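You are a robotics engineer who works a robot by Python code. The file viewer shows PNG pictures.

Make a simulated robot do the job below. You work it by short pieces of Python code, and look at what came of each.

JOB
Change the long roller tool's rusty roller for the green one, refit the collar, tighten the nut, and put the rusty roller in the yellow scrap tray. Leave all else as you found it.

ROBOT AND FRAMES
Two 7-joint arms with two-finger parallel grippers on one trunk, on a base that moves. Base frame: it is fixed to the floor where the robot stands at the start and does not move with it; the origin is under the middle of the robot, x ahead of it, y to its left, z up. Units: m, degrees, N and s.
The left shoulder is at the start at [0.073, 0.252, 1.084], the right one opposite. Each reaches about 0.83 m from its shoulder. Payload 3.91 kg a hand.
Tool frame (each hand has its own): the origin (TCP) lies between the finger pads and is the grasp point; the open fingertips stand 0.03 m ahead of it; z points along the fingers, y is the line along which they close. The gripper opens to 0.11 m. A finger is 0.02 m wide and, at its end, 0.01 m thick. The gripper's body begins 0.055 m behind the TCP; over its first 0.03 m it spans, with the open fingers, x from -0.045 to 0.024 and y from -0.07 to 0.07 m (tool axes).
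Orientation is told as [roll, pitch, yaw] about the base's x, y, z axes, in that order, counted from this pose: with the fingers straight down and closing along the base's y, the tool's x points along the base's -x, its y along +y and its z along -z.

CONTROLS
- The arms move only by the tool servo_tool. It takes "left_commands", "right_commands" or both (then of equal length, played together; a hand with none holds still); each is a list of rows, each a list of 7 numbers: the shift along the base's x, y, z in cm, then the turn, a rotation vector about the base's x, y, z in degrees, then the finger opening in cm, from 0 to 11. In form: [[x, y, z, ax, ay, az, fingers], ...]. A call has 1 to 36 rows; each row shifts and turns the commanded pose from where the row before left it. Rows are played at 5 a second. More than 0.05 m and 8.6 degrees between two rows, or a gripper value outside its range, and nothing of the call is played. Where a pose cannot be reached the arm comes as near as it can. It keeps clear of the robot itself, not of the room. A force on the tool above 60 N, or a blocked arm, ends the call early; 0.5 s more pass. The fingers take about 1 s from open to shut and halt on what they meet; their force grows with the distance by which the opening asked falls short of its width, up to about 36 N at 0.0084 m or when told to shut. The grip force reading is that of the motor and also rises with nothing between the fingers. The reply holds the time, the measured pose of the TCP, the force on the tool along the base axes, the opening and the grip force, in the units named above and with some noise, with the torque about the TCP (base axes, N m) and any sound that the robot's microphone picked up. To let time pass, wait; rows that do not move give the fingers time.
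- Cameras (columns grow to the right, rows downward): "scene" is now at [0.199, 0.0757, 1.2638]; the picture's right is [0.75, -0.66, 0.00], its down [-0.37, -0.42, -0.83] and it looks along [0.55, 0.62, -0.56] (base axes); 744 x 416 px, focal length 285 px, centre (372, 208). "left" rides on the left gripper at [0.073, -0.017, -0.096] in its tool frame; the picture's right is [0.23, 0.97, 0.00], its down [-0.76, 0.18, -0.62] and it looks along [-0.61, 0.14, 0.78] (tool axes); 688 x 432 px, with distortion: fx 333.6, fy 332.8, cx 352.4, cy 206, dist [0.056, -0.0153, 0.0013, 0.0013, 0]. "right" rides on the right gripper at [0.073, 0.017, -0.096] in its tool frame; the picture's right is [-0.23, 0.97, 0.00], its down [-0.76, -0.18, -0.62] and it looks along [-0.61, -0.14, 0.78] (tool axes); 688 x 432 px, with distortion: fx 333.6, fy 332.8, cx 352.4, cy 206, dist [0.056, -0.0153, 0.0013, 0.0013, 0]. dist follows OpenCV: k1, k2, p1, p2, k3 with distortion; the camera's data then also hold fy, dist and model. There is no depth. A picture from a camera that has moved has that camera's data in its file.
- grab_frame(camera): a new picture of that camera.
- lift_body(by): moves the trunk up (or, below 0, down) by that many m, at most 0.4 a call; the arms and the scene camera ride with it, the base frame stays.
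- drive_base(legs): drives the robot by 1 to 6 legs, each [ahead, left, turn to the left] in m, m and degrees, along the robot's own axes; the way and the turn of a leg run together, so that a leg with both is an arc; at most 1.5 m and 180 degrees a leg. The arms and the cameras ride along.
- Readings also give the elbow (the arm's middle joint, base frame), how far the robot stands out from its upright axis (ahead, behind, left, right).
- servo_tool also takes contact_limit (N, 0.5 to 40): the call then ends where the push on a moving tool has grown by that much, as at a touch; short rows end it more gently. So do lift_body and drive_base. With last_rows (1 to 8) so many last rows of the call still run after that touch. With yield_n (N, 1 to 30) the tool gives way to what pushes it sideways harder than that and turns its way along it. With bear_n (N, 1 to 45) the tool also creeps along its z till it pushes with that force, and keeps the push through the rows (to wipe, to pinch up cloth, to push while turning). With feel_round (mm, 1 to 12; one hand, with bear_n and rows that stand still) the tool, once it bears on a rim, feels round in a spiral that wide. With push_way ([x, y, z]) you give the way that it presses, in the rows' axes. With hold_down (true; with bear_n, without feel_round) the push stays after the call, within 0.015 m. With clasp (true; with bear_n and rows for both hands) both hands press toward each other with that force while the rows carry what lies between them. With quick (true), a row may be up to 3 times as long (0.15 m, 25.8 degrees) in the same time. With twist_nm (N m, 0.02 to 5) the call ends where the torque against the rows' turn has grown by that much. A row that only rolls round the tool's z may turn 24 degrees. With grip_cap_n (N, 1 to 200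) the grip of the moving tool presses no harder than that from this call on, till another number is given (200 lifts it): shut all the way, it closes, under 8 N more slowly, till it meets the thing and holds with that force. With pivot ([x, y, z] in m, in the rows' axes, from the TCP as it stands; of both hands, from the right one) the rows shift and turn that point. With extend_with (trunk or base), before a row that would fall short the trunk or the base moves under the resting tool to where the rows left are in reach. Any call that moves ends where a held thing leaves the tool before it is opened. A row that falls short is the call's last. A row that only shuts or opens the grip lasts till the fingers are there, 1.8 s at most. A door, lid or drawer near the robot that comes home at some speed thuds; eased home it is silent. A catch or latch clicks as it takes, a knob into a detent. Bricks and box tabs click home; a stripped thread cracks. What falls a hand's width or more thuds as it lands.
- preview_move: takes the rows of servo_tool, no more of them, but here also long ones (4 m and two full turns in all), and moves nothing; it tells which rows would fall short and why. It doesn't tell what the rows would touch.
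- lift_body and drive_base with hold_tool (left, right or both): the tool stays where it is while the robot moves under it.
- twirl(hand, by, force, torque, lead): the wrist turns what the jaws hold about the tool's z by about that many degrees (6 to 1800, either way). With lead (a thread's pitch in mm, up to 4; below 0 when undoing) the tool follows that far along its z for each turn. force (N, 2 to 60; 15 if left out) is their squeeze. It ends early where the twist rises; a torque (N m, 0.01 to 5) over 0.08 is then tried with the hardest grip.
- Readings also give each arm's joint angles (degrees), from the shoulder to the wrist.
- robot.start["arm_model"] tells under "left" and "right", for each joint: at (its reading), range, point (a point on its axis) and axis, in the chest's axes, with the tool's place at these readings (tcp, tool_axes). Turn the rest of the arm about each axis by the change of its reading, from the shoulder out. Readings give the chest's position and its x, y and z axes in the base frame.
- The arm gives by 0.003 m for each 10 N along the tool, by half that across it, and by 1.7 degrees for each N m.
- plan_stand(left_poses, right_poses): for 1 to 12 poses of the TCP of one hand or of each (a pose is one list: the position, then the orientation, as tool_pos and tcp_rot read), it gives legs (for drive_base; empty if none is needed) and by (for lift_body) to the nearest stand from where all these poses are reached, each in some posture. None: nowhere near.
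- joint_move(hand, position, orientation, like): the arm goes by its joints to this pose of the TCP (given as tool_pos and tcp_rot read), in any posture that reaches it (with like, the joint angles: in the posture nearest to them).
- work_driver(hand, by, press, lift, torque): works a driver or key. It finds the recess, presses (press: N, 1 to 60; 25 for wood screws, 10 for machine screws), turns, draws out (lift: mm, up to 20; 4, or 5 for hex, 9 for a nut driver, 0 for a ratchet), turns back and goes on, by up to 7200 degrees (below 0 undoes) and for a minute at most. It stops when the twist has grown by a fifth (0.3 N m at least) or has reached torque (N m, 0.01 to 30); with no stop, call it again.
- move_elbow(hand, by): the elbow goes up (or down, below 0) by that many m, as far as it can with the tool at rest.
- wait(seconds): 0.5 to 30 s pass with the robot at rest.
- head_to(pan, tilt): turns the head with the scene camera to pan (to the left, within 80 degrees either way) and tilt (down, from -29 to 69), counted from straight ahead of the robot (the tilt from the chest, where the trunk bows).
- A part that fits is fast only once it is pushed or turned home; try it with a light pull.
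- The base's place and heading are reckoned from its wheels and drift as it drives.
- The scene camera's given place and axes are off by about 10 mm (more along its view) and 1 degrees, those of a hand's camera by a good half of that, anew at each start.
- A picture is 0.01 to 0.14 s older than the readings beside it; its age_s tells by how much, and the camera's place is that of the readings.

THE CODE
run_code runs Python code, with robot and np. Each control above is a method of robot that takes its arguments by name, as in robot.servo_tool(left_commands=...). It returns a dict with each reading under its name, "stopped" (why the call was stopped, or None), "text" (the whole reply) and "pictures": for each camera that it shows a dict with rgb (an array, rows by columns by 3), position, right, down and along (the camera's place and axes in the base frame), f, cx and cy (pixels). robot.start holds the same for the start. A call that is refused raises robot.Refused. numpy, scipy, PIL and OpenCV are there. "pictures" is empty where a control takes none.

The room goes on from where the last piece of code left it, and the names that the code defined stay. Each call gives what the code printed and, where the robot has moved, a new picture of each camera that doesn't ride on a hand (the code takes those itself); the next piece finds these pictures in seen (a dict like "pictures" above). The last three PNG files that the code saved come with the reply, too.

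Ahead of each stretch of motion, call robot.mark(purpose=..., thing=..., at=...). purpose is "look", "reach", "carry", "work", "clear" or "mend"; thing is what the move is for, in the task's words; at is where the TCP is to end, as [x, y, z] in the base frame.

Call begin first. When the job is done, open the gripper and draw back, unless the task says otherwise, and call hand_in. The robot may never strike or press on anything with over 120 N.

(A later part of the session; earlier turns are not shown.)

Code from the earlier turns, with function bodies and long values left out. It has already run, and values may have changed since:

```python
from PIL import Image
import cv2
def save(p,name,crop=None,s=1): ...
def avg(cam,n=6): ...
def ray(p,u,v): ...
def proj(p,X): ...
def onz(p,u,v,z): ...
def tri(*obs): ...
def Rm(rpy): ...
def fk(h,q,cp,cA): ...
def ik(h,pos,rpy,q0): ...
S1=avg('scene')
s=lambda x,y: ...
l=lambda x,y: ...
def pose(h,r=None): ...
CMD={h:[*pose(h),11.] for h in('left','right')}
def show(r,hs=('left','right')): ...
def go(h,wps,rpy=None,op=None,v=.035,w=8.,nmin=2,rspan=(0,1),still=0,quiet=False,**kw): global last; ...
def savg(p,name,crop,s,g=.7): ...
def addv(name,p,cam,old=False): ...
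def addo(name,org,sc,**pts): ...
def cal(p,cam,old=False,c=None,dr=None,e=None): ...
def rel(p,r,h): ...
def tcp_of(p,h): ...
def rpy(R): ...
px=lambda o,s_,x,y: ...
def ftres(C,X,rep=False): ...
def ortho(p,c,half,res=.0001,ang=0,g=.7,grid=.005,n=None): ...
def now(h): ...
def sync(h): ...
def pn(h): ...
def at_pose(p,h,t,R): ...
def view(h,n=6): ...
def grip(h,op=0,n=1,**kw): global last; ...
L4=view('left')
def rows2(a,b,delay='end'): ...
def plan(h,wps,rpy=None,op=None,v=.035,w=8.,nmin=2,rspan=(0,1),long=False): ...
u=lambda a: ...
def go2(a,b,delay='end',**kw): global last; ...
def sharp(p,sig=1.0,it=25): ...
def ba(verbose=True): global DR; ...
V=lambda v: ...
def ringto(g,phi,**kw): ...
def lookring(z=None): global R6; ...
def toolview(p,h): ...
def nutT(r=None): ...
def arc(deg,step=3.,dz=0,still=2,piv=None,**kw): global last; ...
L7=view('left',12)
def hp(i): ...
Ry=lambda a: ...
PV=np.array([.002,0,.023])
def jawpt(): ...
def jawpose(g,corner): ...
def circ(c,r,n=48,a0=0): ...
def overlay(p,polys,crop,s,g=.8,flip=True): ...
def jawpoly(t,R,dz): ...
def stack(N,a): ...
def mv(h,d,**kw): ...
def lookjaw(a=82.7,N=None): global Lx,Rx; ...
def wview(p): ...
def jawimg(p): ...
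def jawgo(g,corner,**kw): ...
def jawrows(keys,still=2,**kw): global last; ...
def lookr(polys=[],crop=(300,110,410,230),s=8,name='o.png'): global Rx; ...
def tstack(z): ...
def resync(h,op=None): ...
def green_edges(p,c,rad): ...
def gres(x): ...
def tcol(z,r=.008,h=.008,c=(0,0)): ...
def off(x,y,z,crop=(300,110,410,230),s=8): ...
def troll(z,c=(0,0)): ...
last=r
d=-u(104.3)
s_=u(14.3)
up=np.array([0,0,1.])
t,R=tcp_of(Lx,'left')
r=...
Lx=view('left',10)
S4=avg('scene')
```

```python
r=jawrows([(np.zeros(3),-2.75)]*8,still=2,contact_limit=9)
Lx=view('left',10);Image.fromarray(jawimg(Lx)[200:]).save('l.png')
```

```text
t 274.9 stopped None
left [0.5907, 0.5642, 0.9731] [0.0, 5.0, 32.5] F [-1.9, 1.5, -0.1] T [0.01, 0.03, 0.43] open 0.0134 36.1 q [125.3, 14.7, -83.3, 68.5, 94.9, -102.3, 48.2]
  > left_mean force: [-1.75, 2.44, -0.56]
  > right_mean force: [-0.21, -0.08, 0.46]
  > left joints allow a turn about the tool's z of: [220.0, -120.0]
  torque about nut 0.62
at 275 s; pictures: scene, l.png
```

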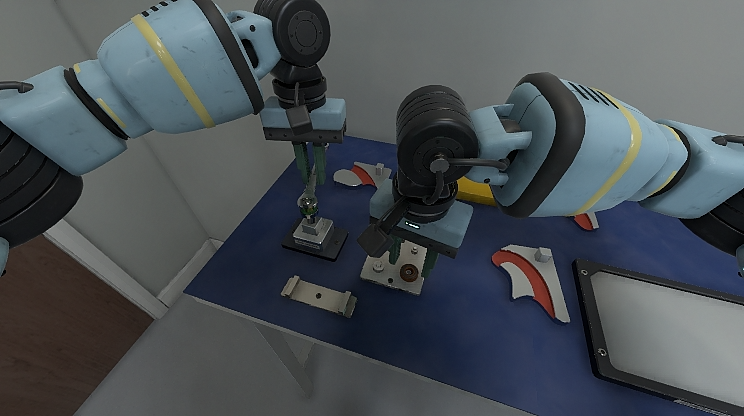

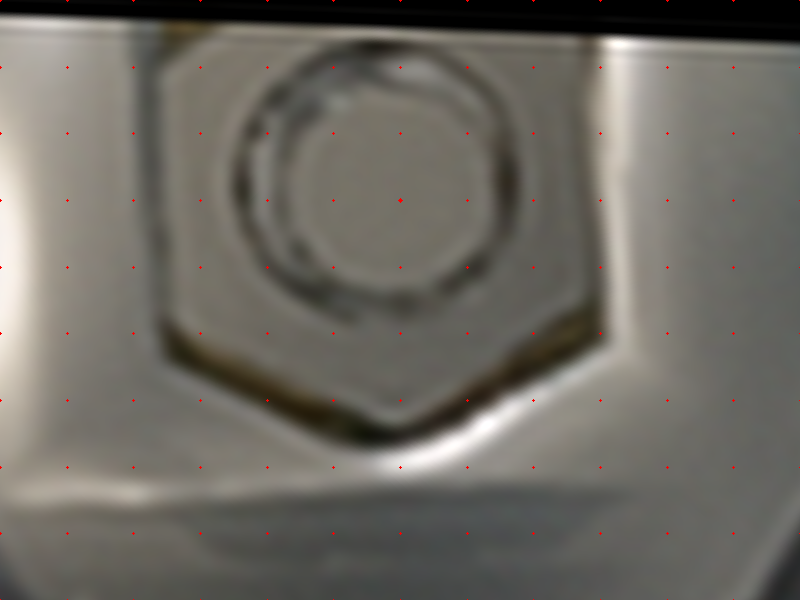

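```python
robot.mark(purpose='clear',thing='nut',at=[.604,.587,.974])
r=jawrows([(np.zeros(3),2.0),(.0005*u(50.5),1.0)]+[(k*u(50.5),0) for k in(.002,.004,.005,.005,.005,.005)],still=0,contact_limit=20)
L9=view('left',12)
ims=[ortho(sharp(toolview(p,'left'),.9,10),[.01,0,.0203],(.06,.018),.0001,grid=0) for p in(L4,L7,L9)]
for nm,(x0,x1,y0,y1) in dict(n13=(730,845,145,225),E=(395,485,160,213),OM=(290,395,160,210),DC=(200,300,158,195)).items():
    T=hp(ims[0])[y0:y1,x0:x1];o=[]
    for im in ims[1:]:
        m=cv2.matchTemplate(hp(im)[y0-25:y1+25,x0-30:x1+30],T,cv2.TM_CCOEFF_NORMED);_,mx,_,l_=cv2.minMaxLoc(m);o.append((l_[0]-30,l_[1]-25,round(mx,2)))
    print(nm,o)
z=last['right_tool_pos'][2]-.882
lookr(troll(z),crop=(300,90,410,210),s=6)
print([onz(V('R2'),x/2,y/2,.885).round(3) for x,y in((158,80),(5,235),(316,455),(470,360))])
print([onz(V('S1'),x/2,y/2,.885).round(3) for x,y in((1038,404),(1040,340),(909,322),(900,378))])
```

```text
t 276.9 stopped None
left [0.605, 0.5856, 0.9737] [0.0, 5.1, 35.2] F [0.3, -0.2, -0.4] T [-0.01, 0.02, 0.01] open 0.0131 35.8 q [125.3, 12.0, -83.3, 59.5, 93.5, -102.5, 44.3]
  > left joints allow a turn about the tool's z of: [210.0, -130.0]
  torque about nut -0.02
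n13 [(8, 3, 0.94), (9, 4, 0.94)]
E [(-6, -3, 0.96), (-4, -3, 0.96)]
OM [(-11, -4, 0.89), (-10, -5, 0.88)]
DC [(-19, -5, 0.82), (-17, -7, 0.85)]
[array([0.818, 0.269, 0.885]), array([0.905, 0.3  , 0.885]), array([0.865, 0.42 , 0.885]), array([0.774, 0.388, 0.885])]
[array([0.816, 0.271, 0.885]), array([0.913, 0.299, 0.885]), array([0.86 , 0.422, 0.885]), array([0.772, 0.39 , 0.885])]
at 277 s; pictures: scene, o.png
```

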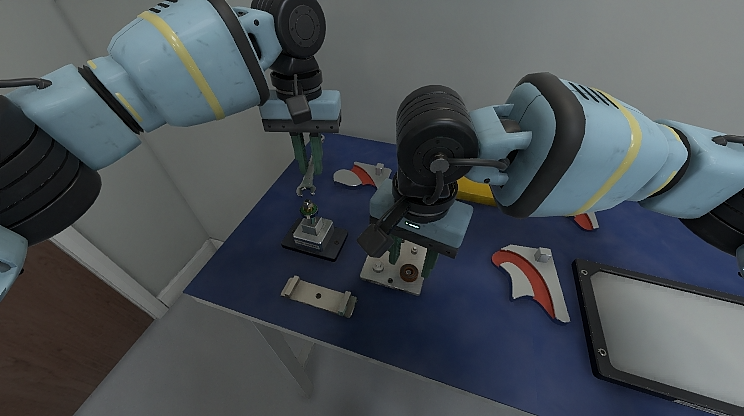

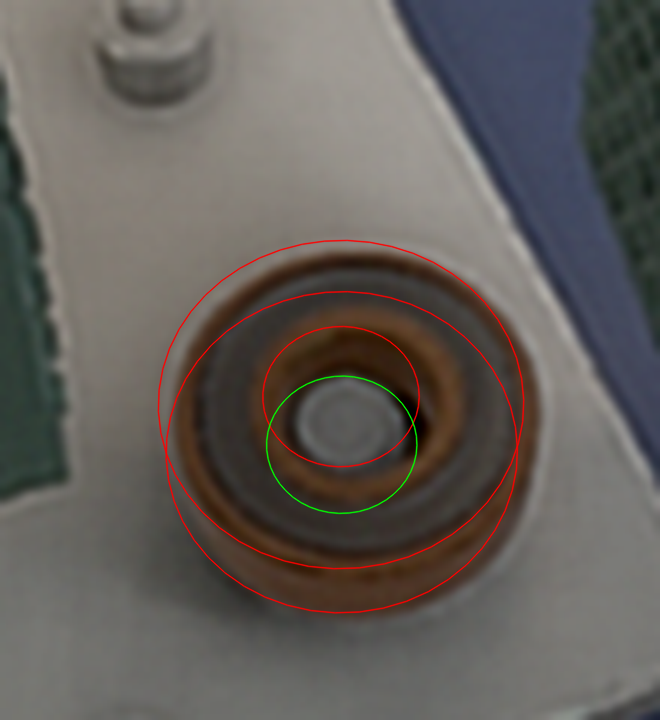

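```python
robot.mark(purpose='reach',thing='rusty roller',at=[.572,.3587,.905])
mv('right',[-.0002,-.0014,-.020],v=.006,contact_limit=4)
grip('right',0,grip_cap_n=20)
assert .025<last['right_opening']<.029
Rg=Rm([-.2,0,108.55]);RW=Rg@Ry(.083);tW=np.array([.4694,.4342,.8977])+Rg@PV-RW@PV;print(tW,rpy(RW))
p=CMD['right'][0];pl=CMD['left'][0]
a=dict(wps=[pl+[0,.003,.036],[.49,.50,1.008],tW+[0,0,.095],tW+[0,0,.008]],rpy=RW,v=.026,rspan=(.08,.72))
b=dict(wps=[p+[0,0,.045],[.832,.342,.955],[.832,.342,.905]],rpy=[0,0,19],v=.028)
ra,rb,_,_=rows2(a,b,'start');pv=robot.preview_move(left_commands=ra,right_commands=rb)['text'];print(len(ra),pv)
if 'every row' in pv:
    robot.mark(purpose='carry',thing='rusty roller',at=[.832,.342,.895])
    go2(a,b,'start')
    savg(view('right',4),'r.png',None,1.3,.8);savg(view('left',4),'l.png',(200,0,520,300),2,.8)
```

```text
t 278.2 stopped None
right [0.572, 0.3598, 0.9054] [0.1, -0.1, 9.8] F [0.2, -0.1, -0.6] T [0.0, 0.01, 0.03] open 0.0394 0.1 q [117.5, 25.3, -84.5, 110.6, -91.4, 94.8, -65.5]
  > right joints allow a turn about the tool's z of: [240.0, -100.0]
  err mm [0.7 1.5 0.4]
t 279.2 stopped None
right [0.5722, 0.3599, 0.9053] [0.1, -0.1, 9.8] F [-1.0, 0.3, 1.0] T [-0.01, -0.01, -0.02] open 0.0271 17.7 q [117.5, 25.3, -84.5, 110.6, -91.4, 94.8, -65.5]
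  > left_mean force: [0.06, 0.1, -0.96]
  > right_mean force: [-0.09, -0.17, -0.33]
  > right joints allow a turn about the tool's z of: [240.0, -100.0]
[0.4688 0.436  0.8975] [ -0.2007   4.7555 108.5334]
20 every row is in reach
t 283.5 stopped None
left [0.4671, 0.4356, 0.9067] [0.1, 4.6, 108.5] F [0.0, 0.1, -0.5] T [-0.03, 0.03, 0.0] open 0.0131 36.4 q [121.6, 27.6, -89.0, 116.7, 93.1, -86.7, 158.3]
right [0.8327, 0.342, 0.9038] [-0.1, 0.1, 18.7] F [-0.5, 0.7, -0.5] T [-0.03, 0.0, -0.01] open 0.0271 17.9 q [118.0, 31.9, -83.1, 68.9, -94.3, 94.2, -122.8]
  > left joints allow a turn about the tool's z of: [330.0, -10.0]
  > right joints allow a turn about the tool's z of: [290.0, -40.0]
  err left [-1.7 -0.4  1.2]
  err right [ 0.7  0.  -1.2]
at 284 s; pictures: scene, r.png, l.png
```

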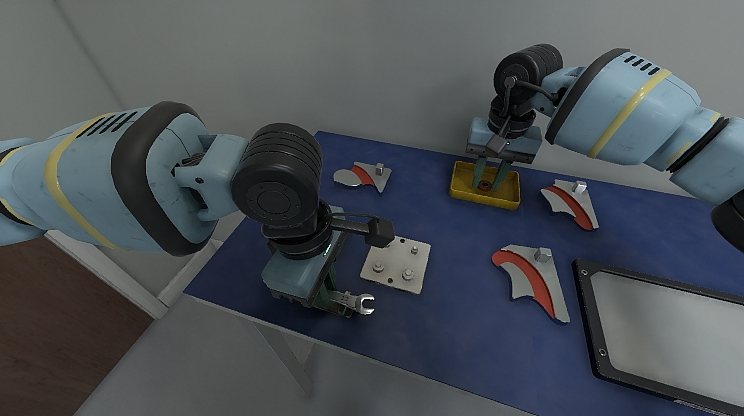

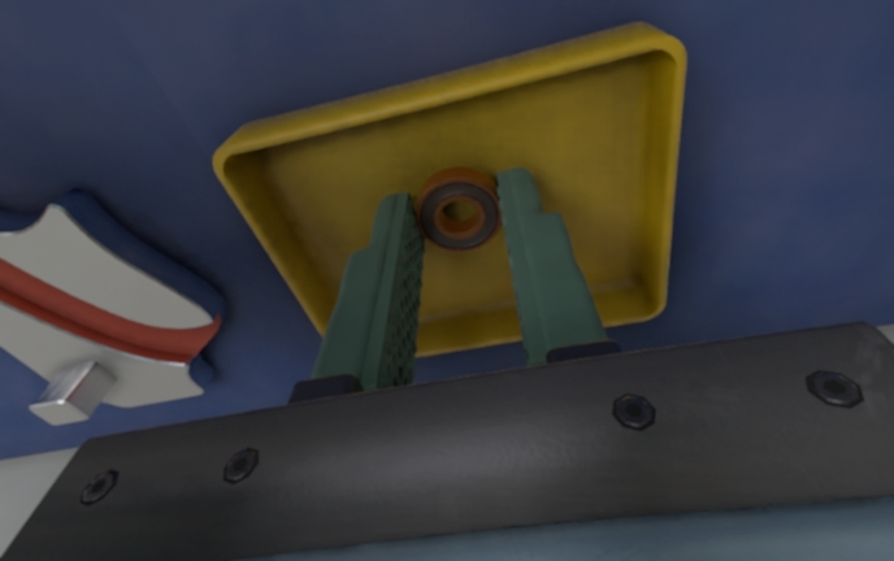

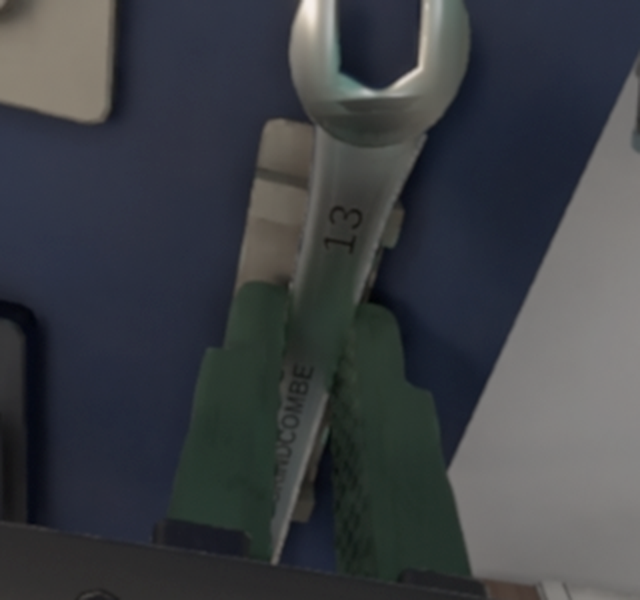

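```python
r=mv('right',[0,0,-.012],v=.0025,contact_limit=2.5)
if r['stopped'] or r['right_contact_force'][2]>1.2:
    robot.mark(purpose='clear',thing='rusty roller',at=[.832,.342,.895]);grip('right',4.5)
robot.mark(purpose='carry',thing='wrench',at=tW.tolist())
r=mv('left',[.0012,.0003,-.0105],v=.0025,contact_limit=2.5)
savg(view('right',4),'r.png',None,1,.8);savg(view('left',4),'l.png',(200,0,520,300),2,.8)
```

```text
t 285.4 stopped stopped in row 7 (right hand): the force on the tool changed by as much as was asked; the commanded pose now lies on the row's line, as far along as the tool got
right [0.833, 0.3425, 0.8955] [-0.1, 0.1, 18.7] F [-0.2, 1.2, 0.1] T [0.02, -0.01, 0.07] open 0.0271 17.6 q [117.2, 31.9, -83.3, 68.9, -94.7, 93.4, -122.8]
  > right joints allow a turn about the tool's z of: [290.0, -50.0]
  > stopped in row 7 (right hand): the force on the tool changed by as much as was asked; the commanded pose now lies on the row's line, as far along as the tool got
  err mm [1.  0.5 2.5]
t 286.0 stopped None
right [0.8331, 0.3424, 0.8955] [-0.1, 0.1, 18.7] F [-1.1, 0.5, 0.6] T [-0.02, 0.0, -0.02] open 0.0451 0.1 q [117.2, 31.9, -83.3, 68.9, -94.7, 93.4, -122.8]
  > left_mean force: [0.18, -0.06, -0.72]
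  > right_mean force: [-0.03, -0.09, 0.16]
  > right joints allow a turn about the tool's z of: [290.0, -50.0]
t 287.8 stopped stopped in row 6 (left hand): the force on the tool changed by as much as was asked; the commanded pose now lies on the row's line, as far along as the tool got
left [0.4696, 0.4366, 0.8976] [0.0, 4.6, 108.5] F [-0.2, -0.2, 0.7] T [-0.02, 0.01, 0.03] open 0.0131 35.9 q [120.6, 27.6, -89.6, 116.5, 91.8, -86.1, 158.1]
  > left joints allow a turn about the tool's z of: [330.0, -10.0]
  > stopped in row 6 (left hand): the force on the tool changed by as much as was asked; the commanded pose now lies on the row's line, as far along as the tool got
  err mm [-0.4  0.3  2.6]
at 288 s; pictures: scene, r.png, l.png
```

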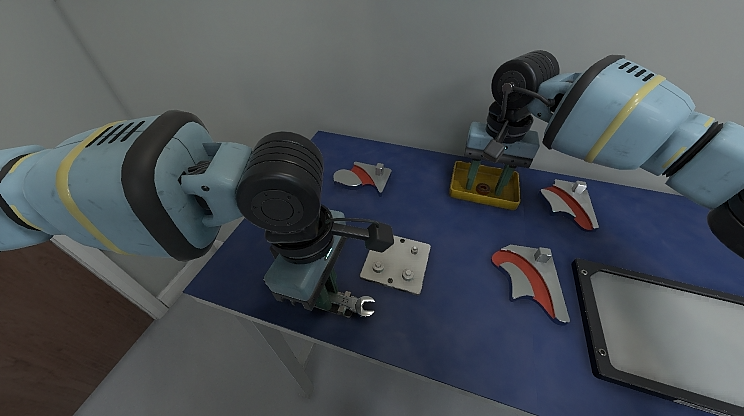

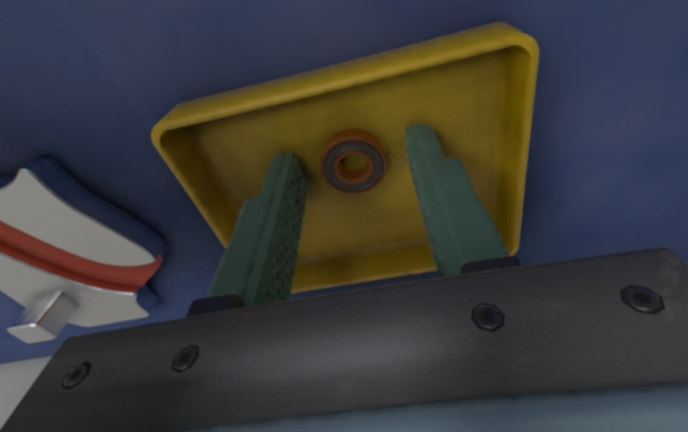

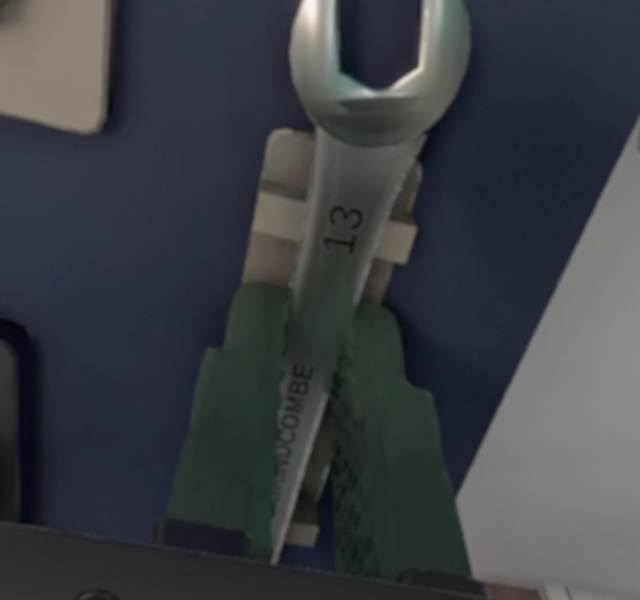

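```python
robot.mark(purpose='clear',thing='wrench',at=[.41,.50,1.08])
grip('left',3.0)
pl=CMD['left'][0];p=CMD['right'][0]
go2(dict(wps=[pl+[0,0,.09],[.41,.50,1.08]],op=7,v=.03),dict(wps=[p+[0,0,.08],[.73,.26,1.07]],op=7,v=.032),'start')
S6=avg('scene');savg(S6,'s.png',(250,150,610,335),4,.8);savg(S1,'s0.png',(250,150,610,335),4,.8);savg(view('left',8),'l.png',None,2,.8)
```

```text
t 288.4 stopped None
left [0.4695, 0.4366, 0.8976] [0.0, 4.6, 108.5] F [0.2, -0.2, 0.7] T [-0.01, 0.0, 0.0] open 0.0301 0.1 q [120.6, 27.6, -89.6, 116.5, 91.8, -86.1, 158.1]
  > left_mean force: [-0.38, -0.1, 0.3]
  > right_mean force: [-0.35, -0.11, -0.03]
  > left joints allow a turn about the tool's z of: [330.0, -10.0]
t 290.9 stopped None
left [0.409, 0.4992, 1.0788] [-0.2, 4.8, 108.5] F [0.6, -0.4, -0.6] T [-0.01, 0.01, 0.0] open 0.0698 0.1 q [139.6, 40.3, -78.4, 114.9, 116.2, -100.5, 149.1]
right [0.7298, 0.2602, 1.0709] [-0.1, 0.1, 18.7] F [0.0, -0.6, -0.1] T [0.01, -0.01, -0.02] open 0.0699 0.0 q [140.7, 45.5, -86.9, 98.3, -73.2, 104.9, -104.1]
  > left joints allow a turn about the tool's z of: [320.0, -30.0]
  > right joints allow a turn about the tool's z of: [280.0, -70.0]
  err left [-1.  -0.8 -1.2]
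  err right [-0.2  0.2  0.9]
at 291 s; pictures: scene, s.png, s0.png, l.png
```

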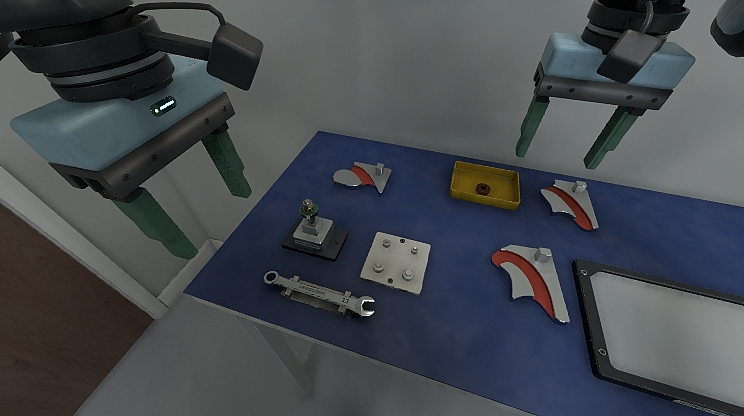

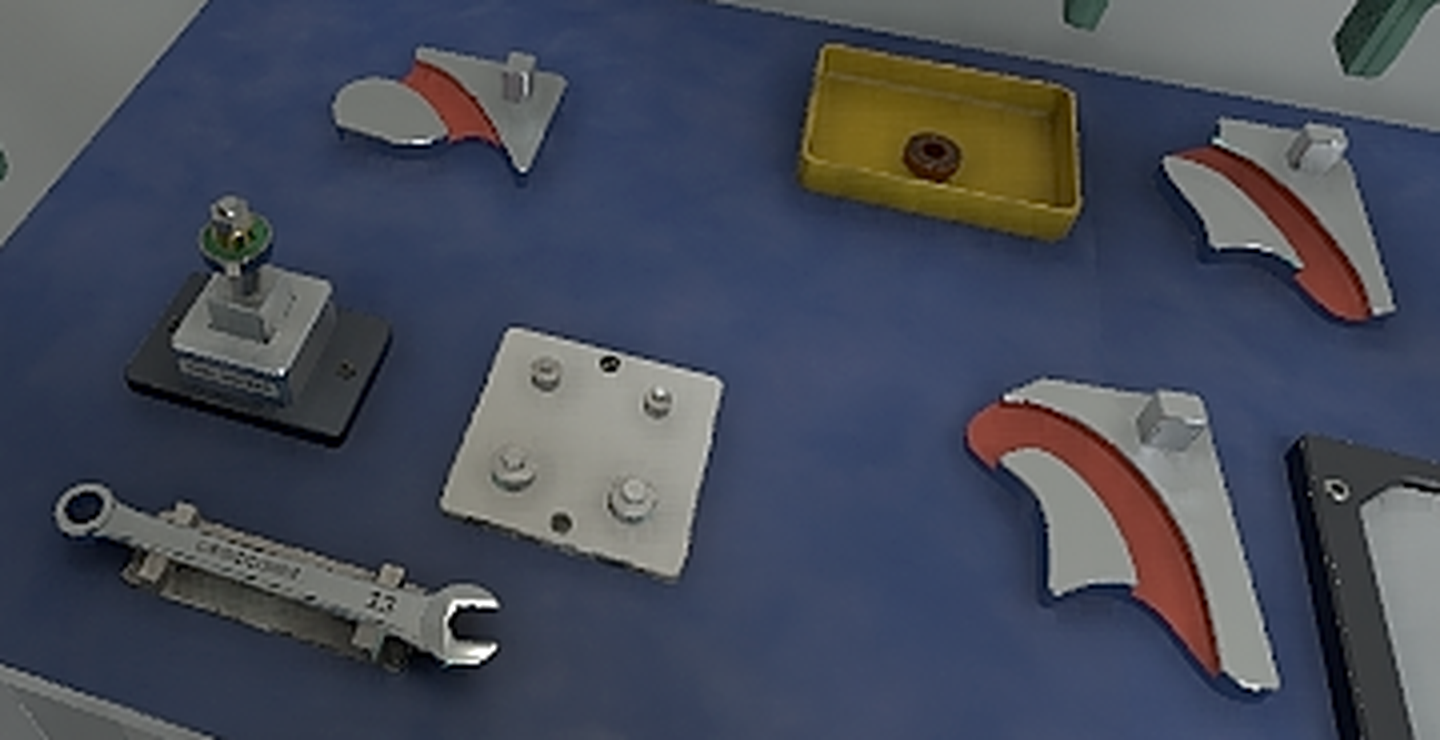

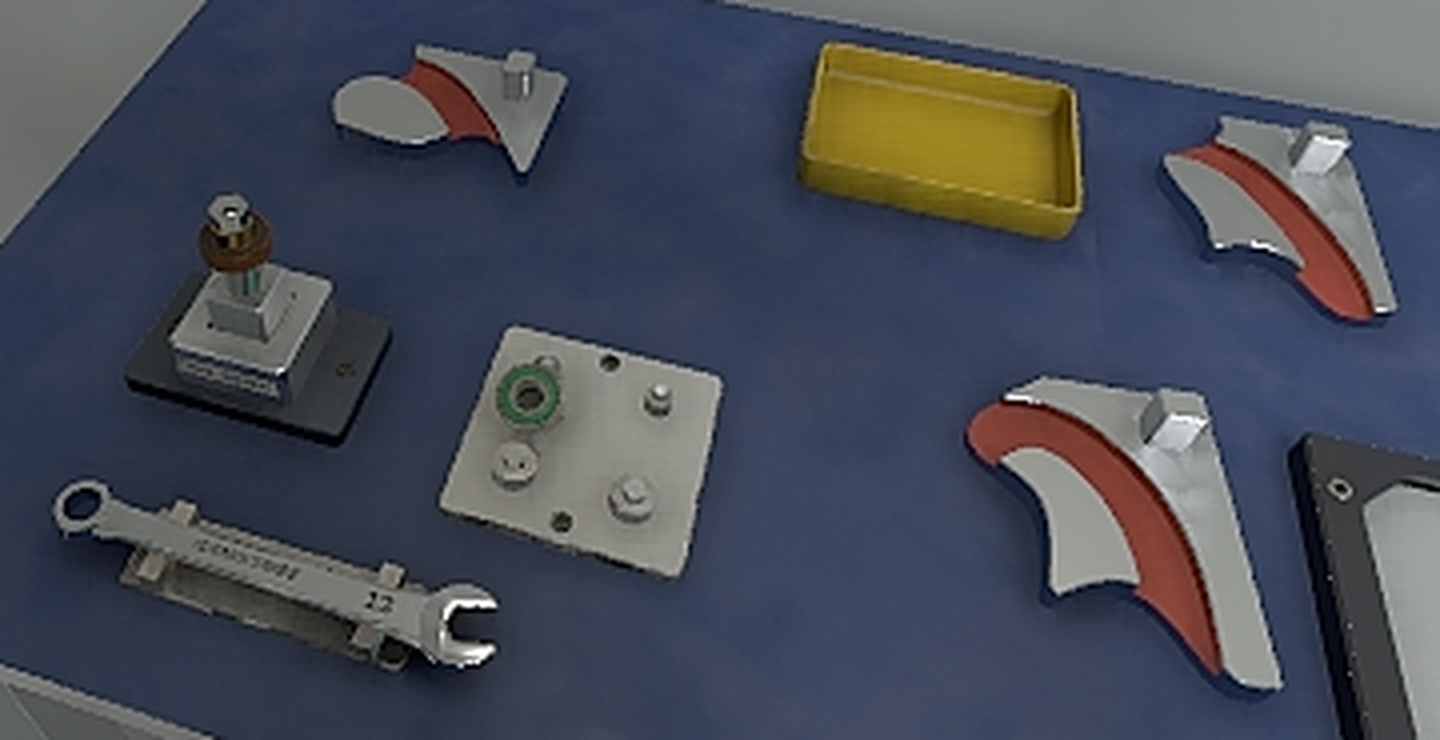

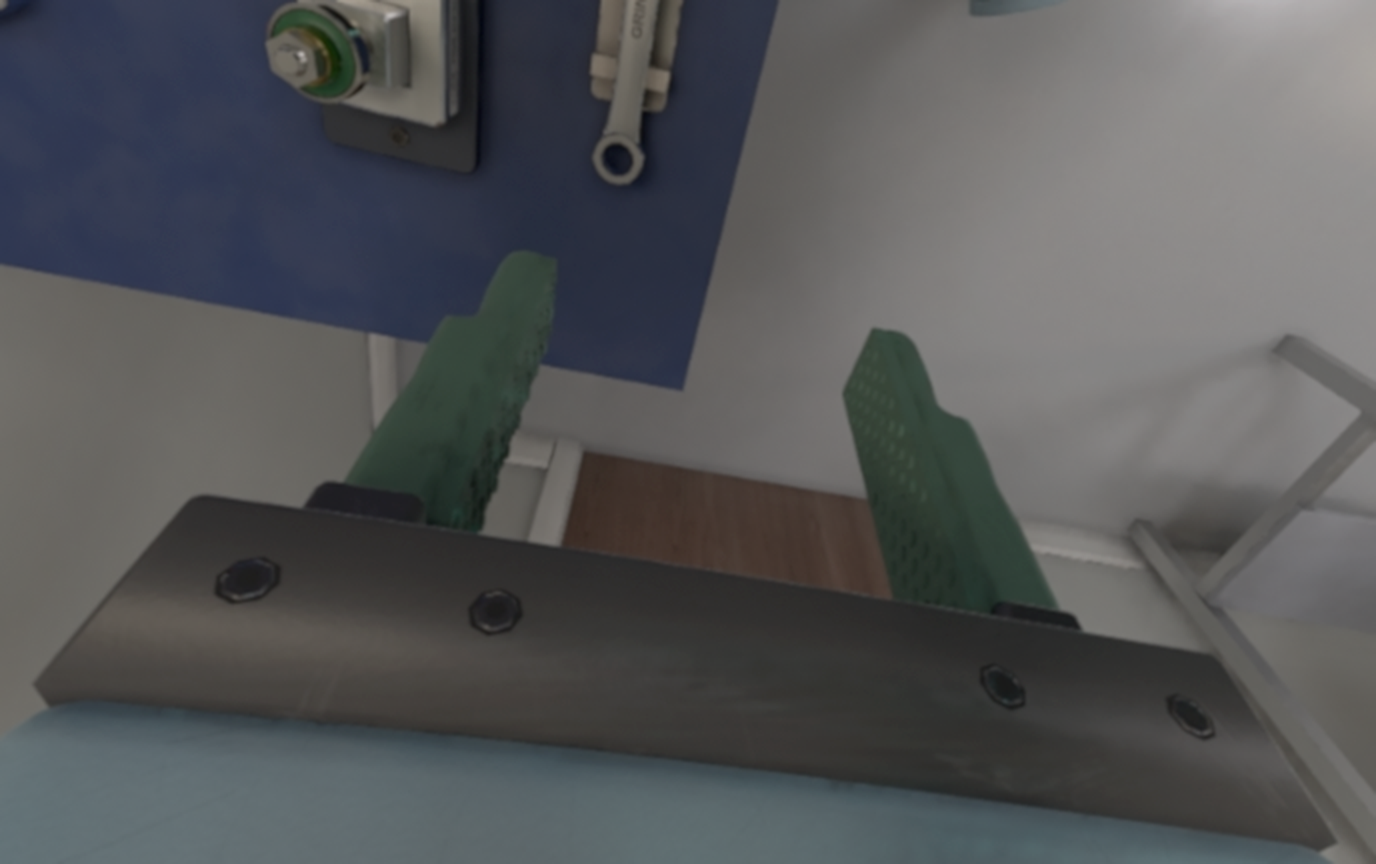

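Request:
hand_in()

```text
Handed in.
```

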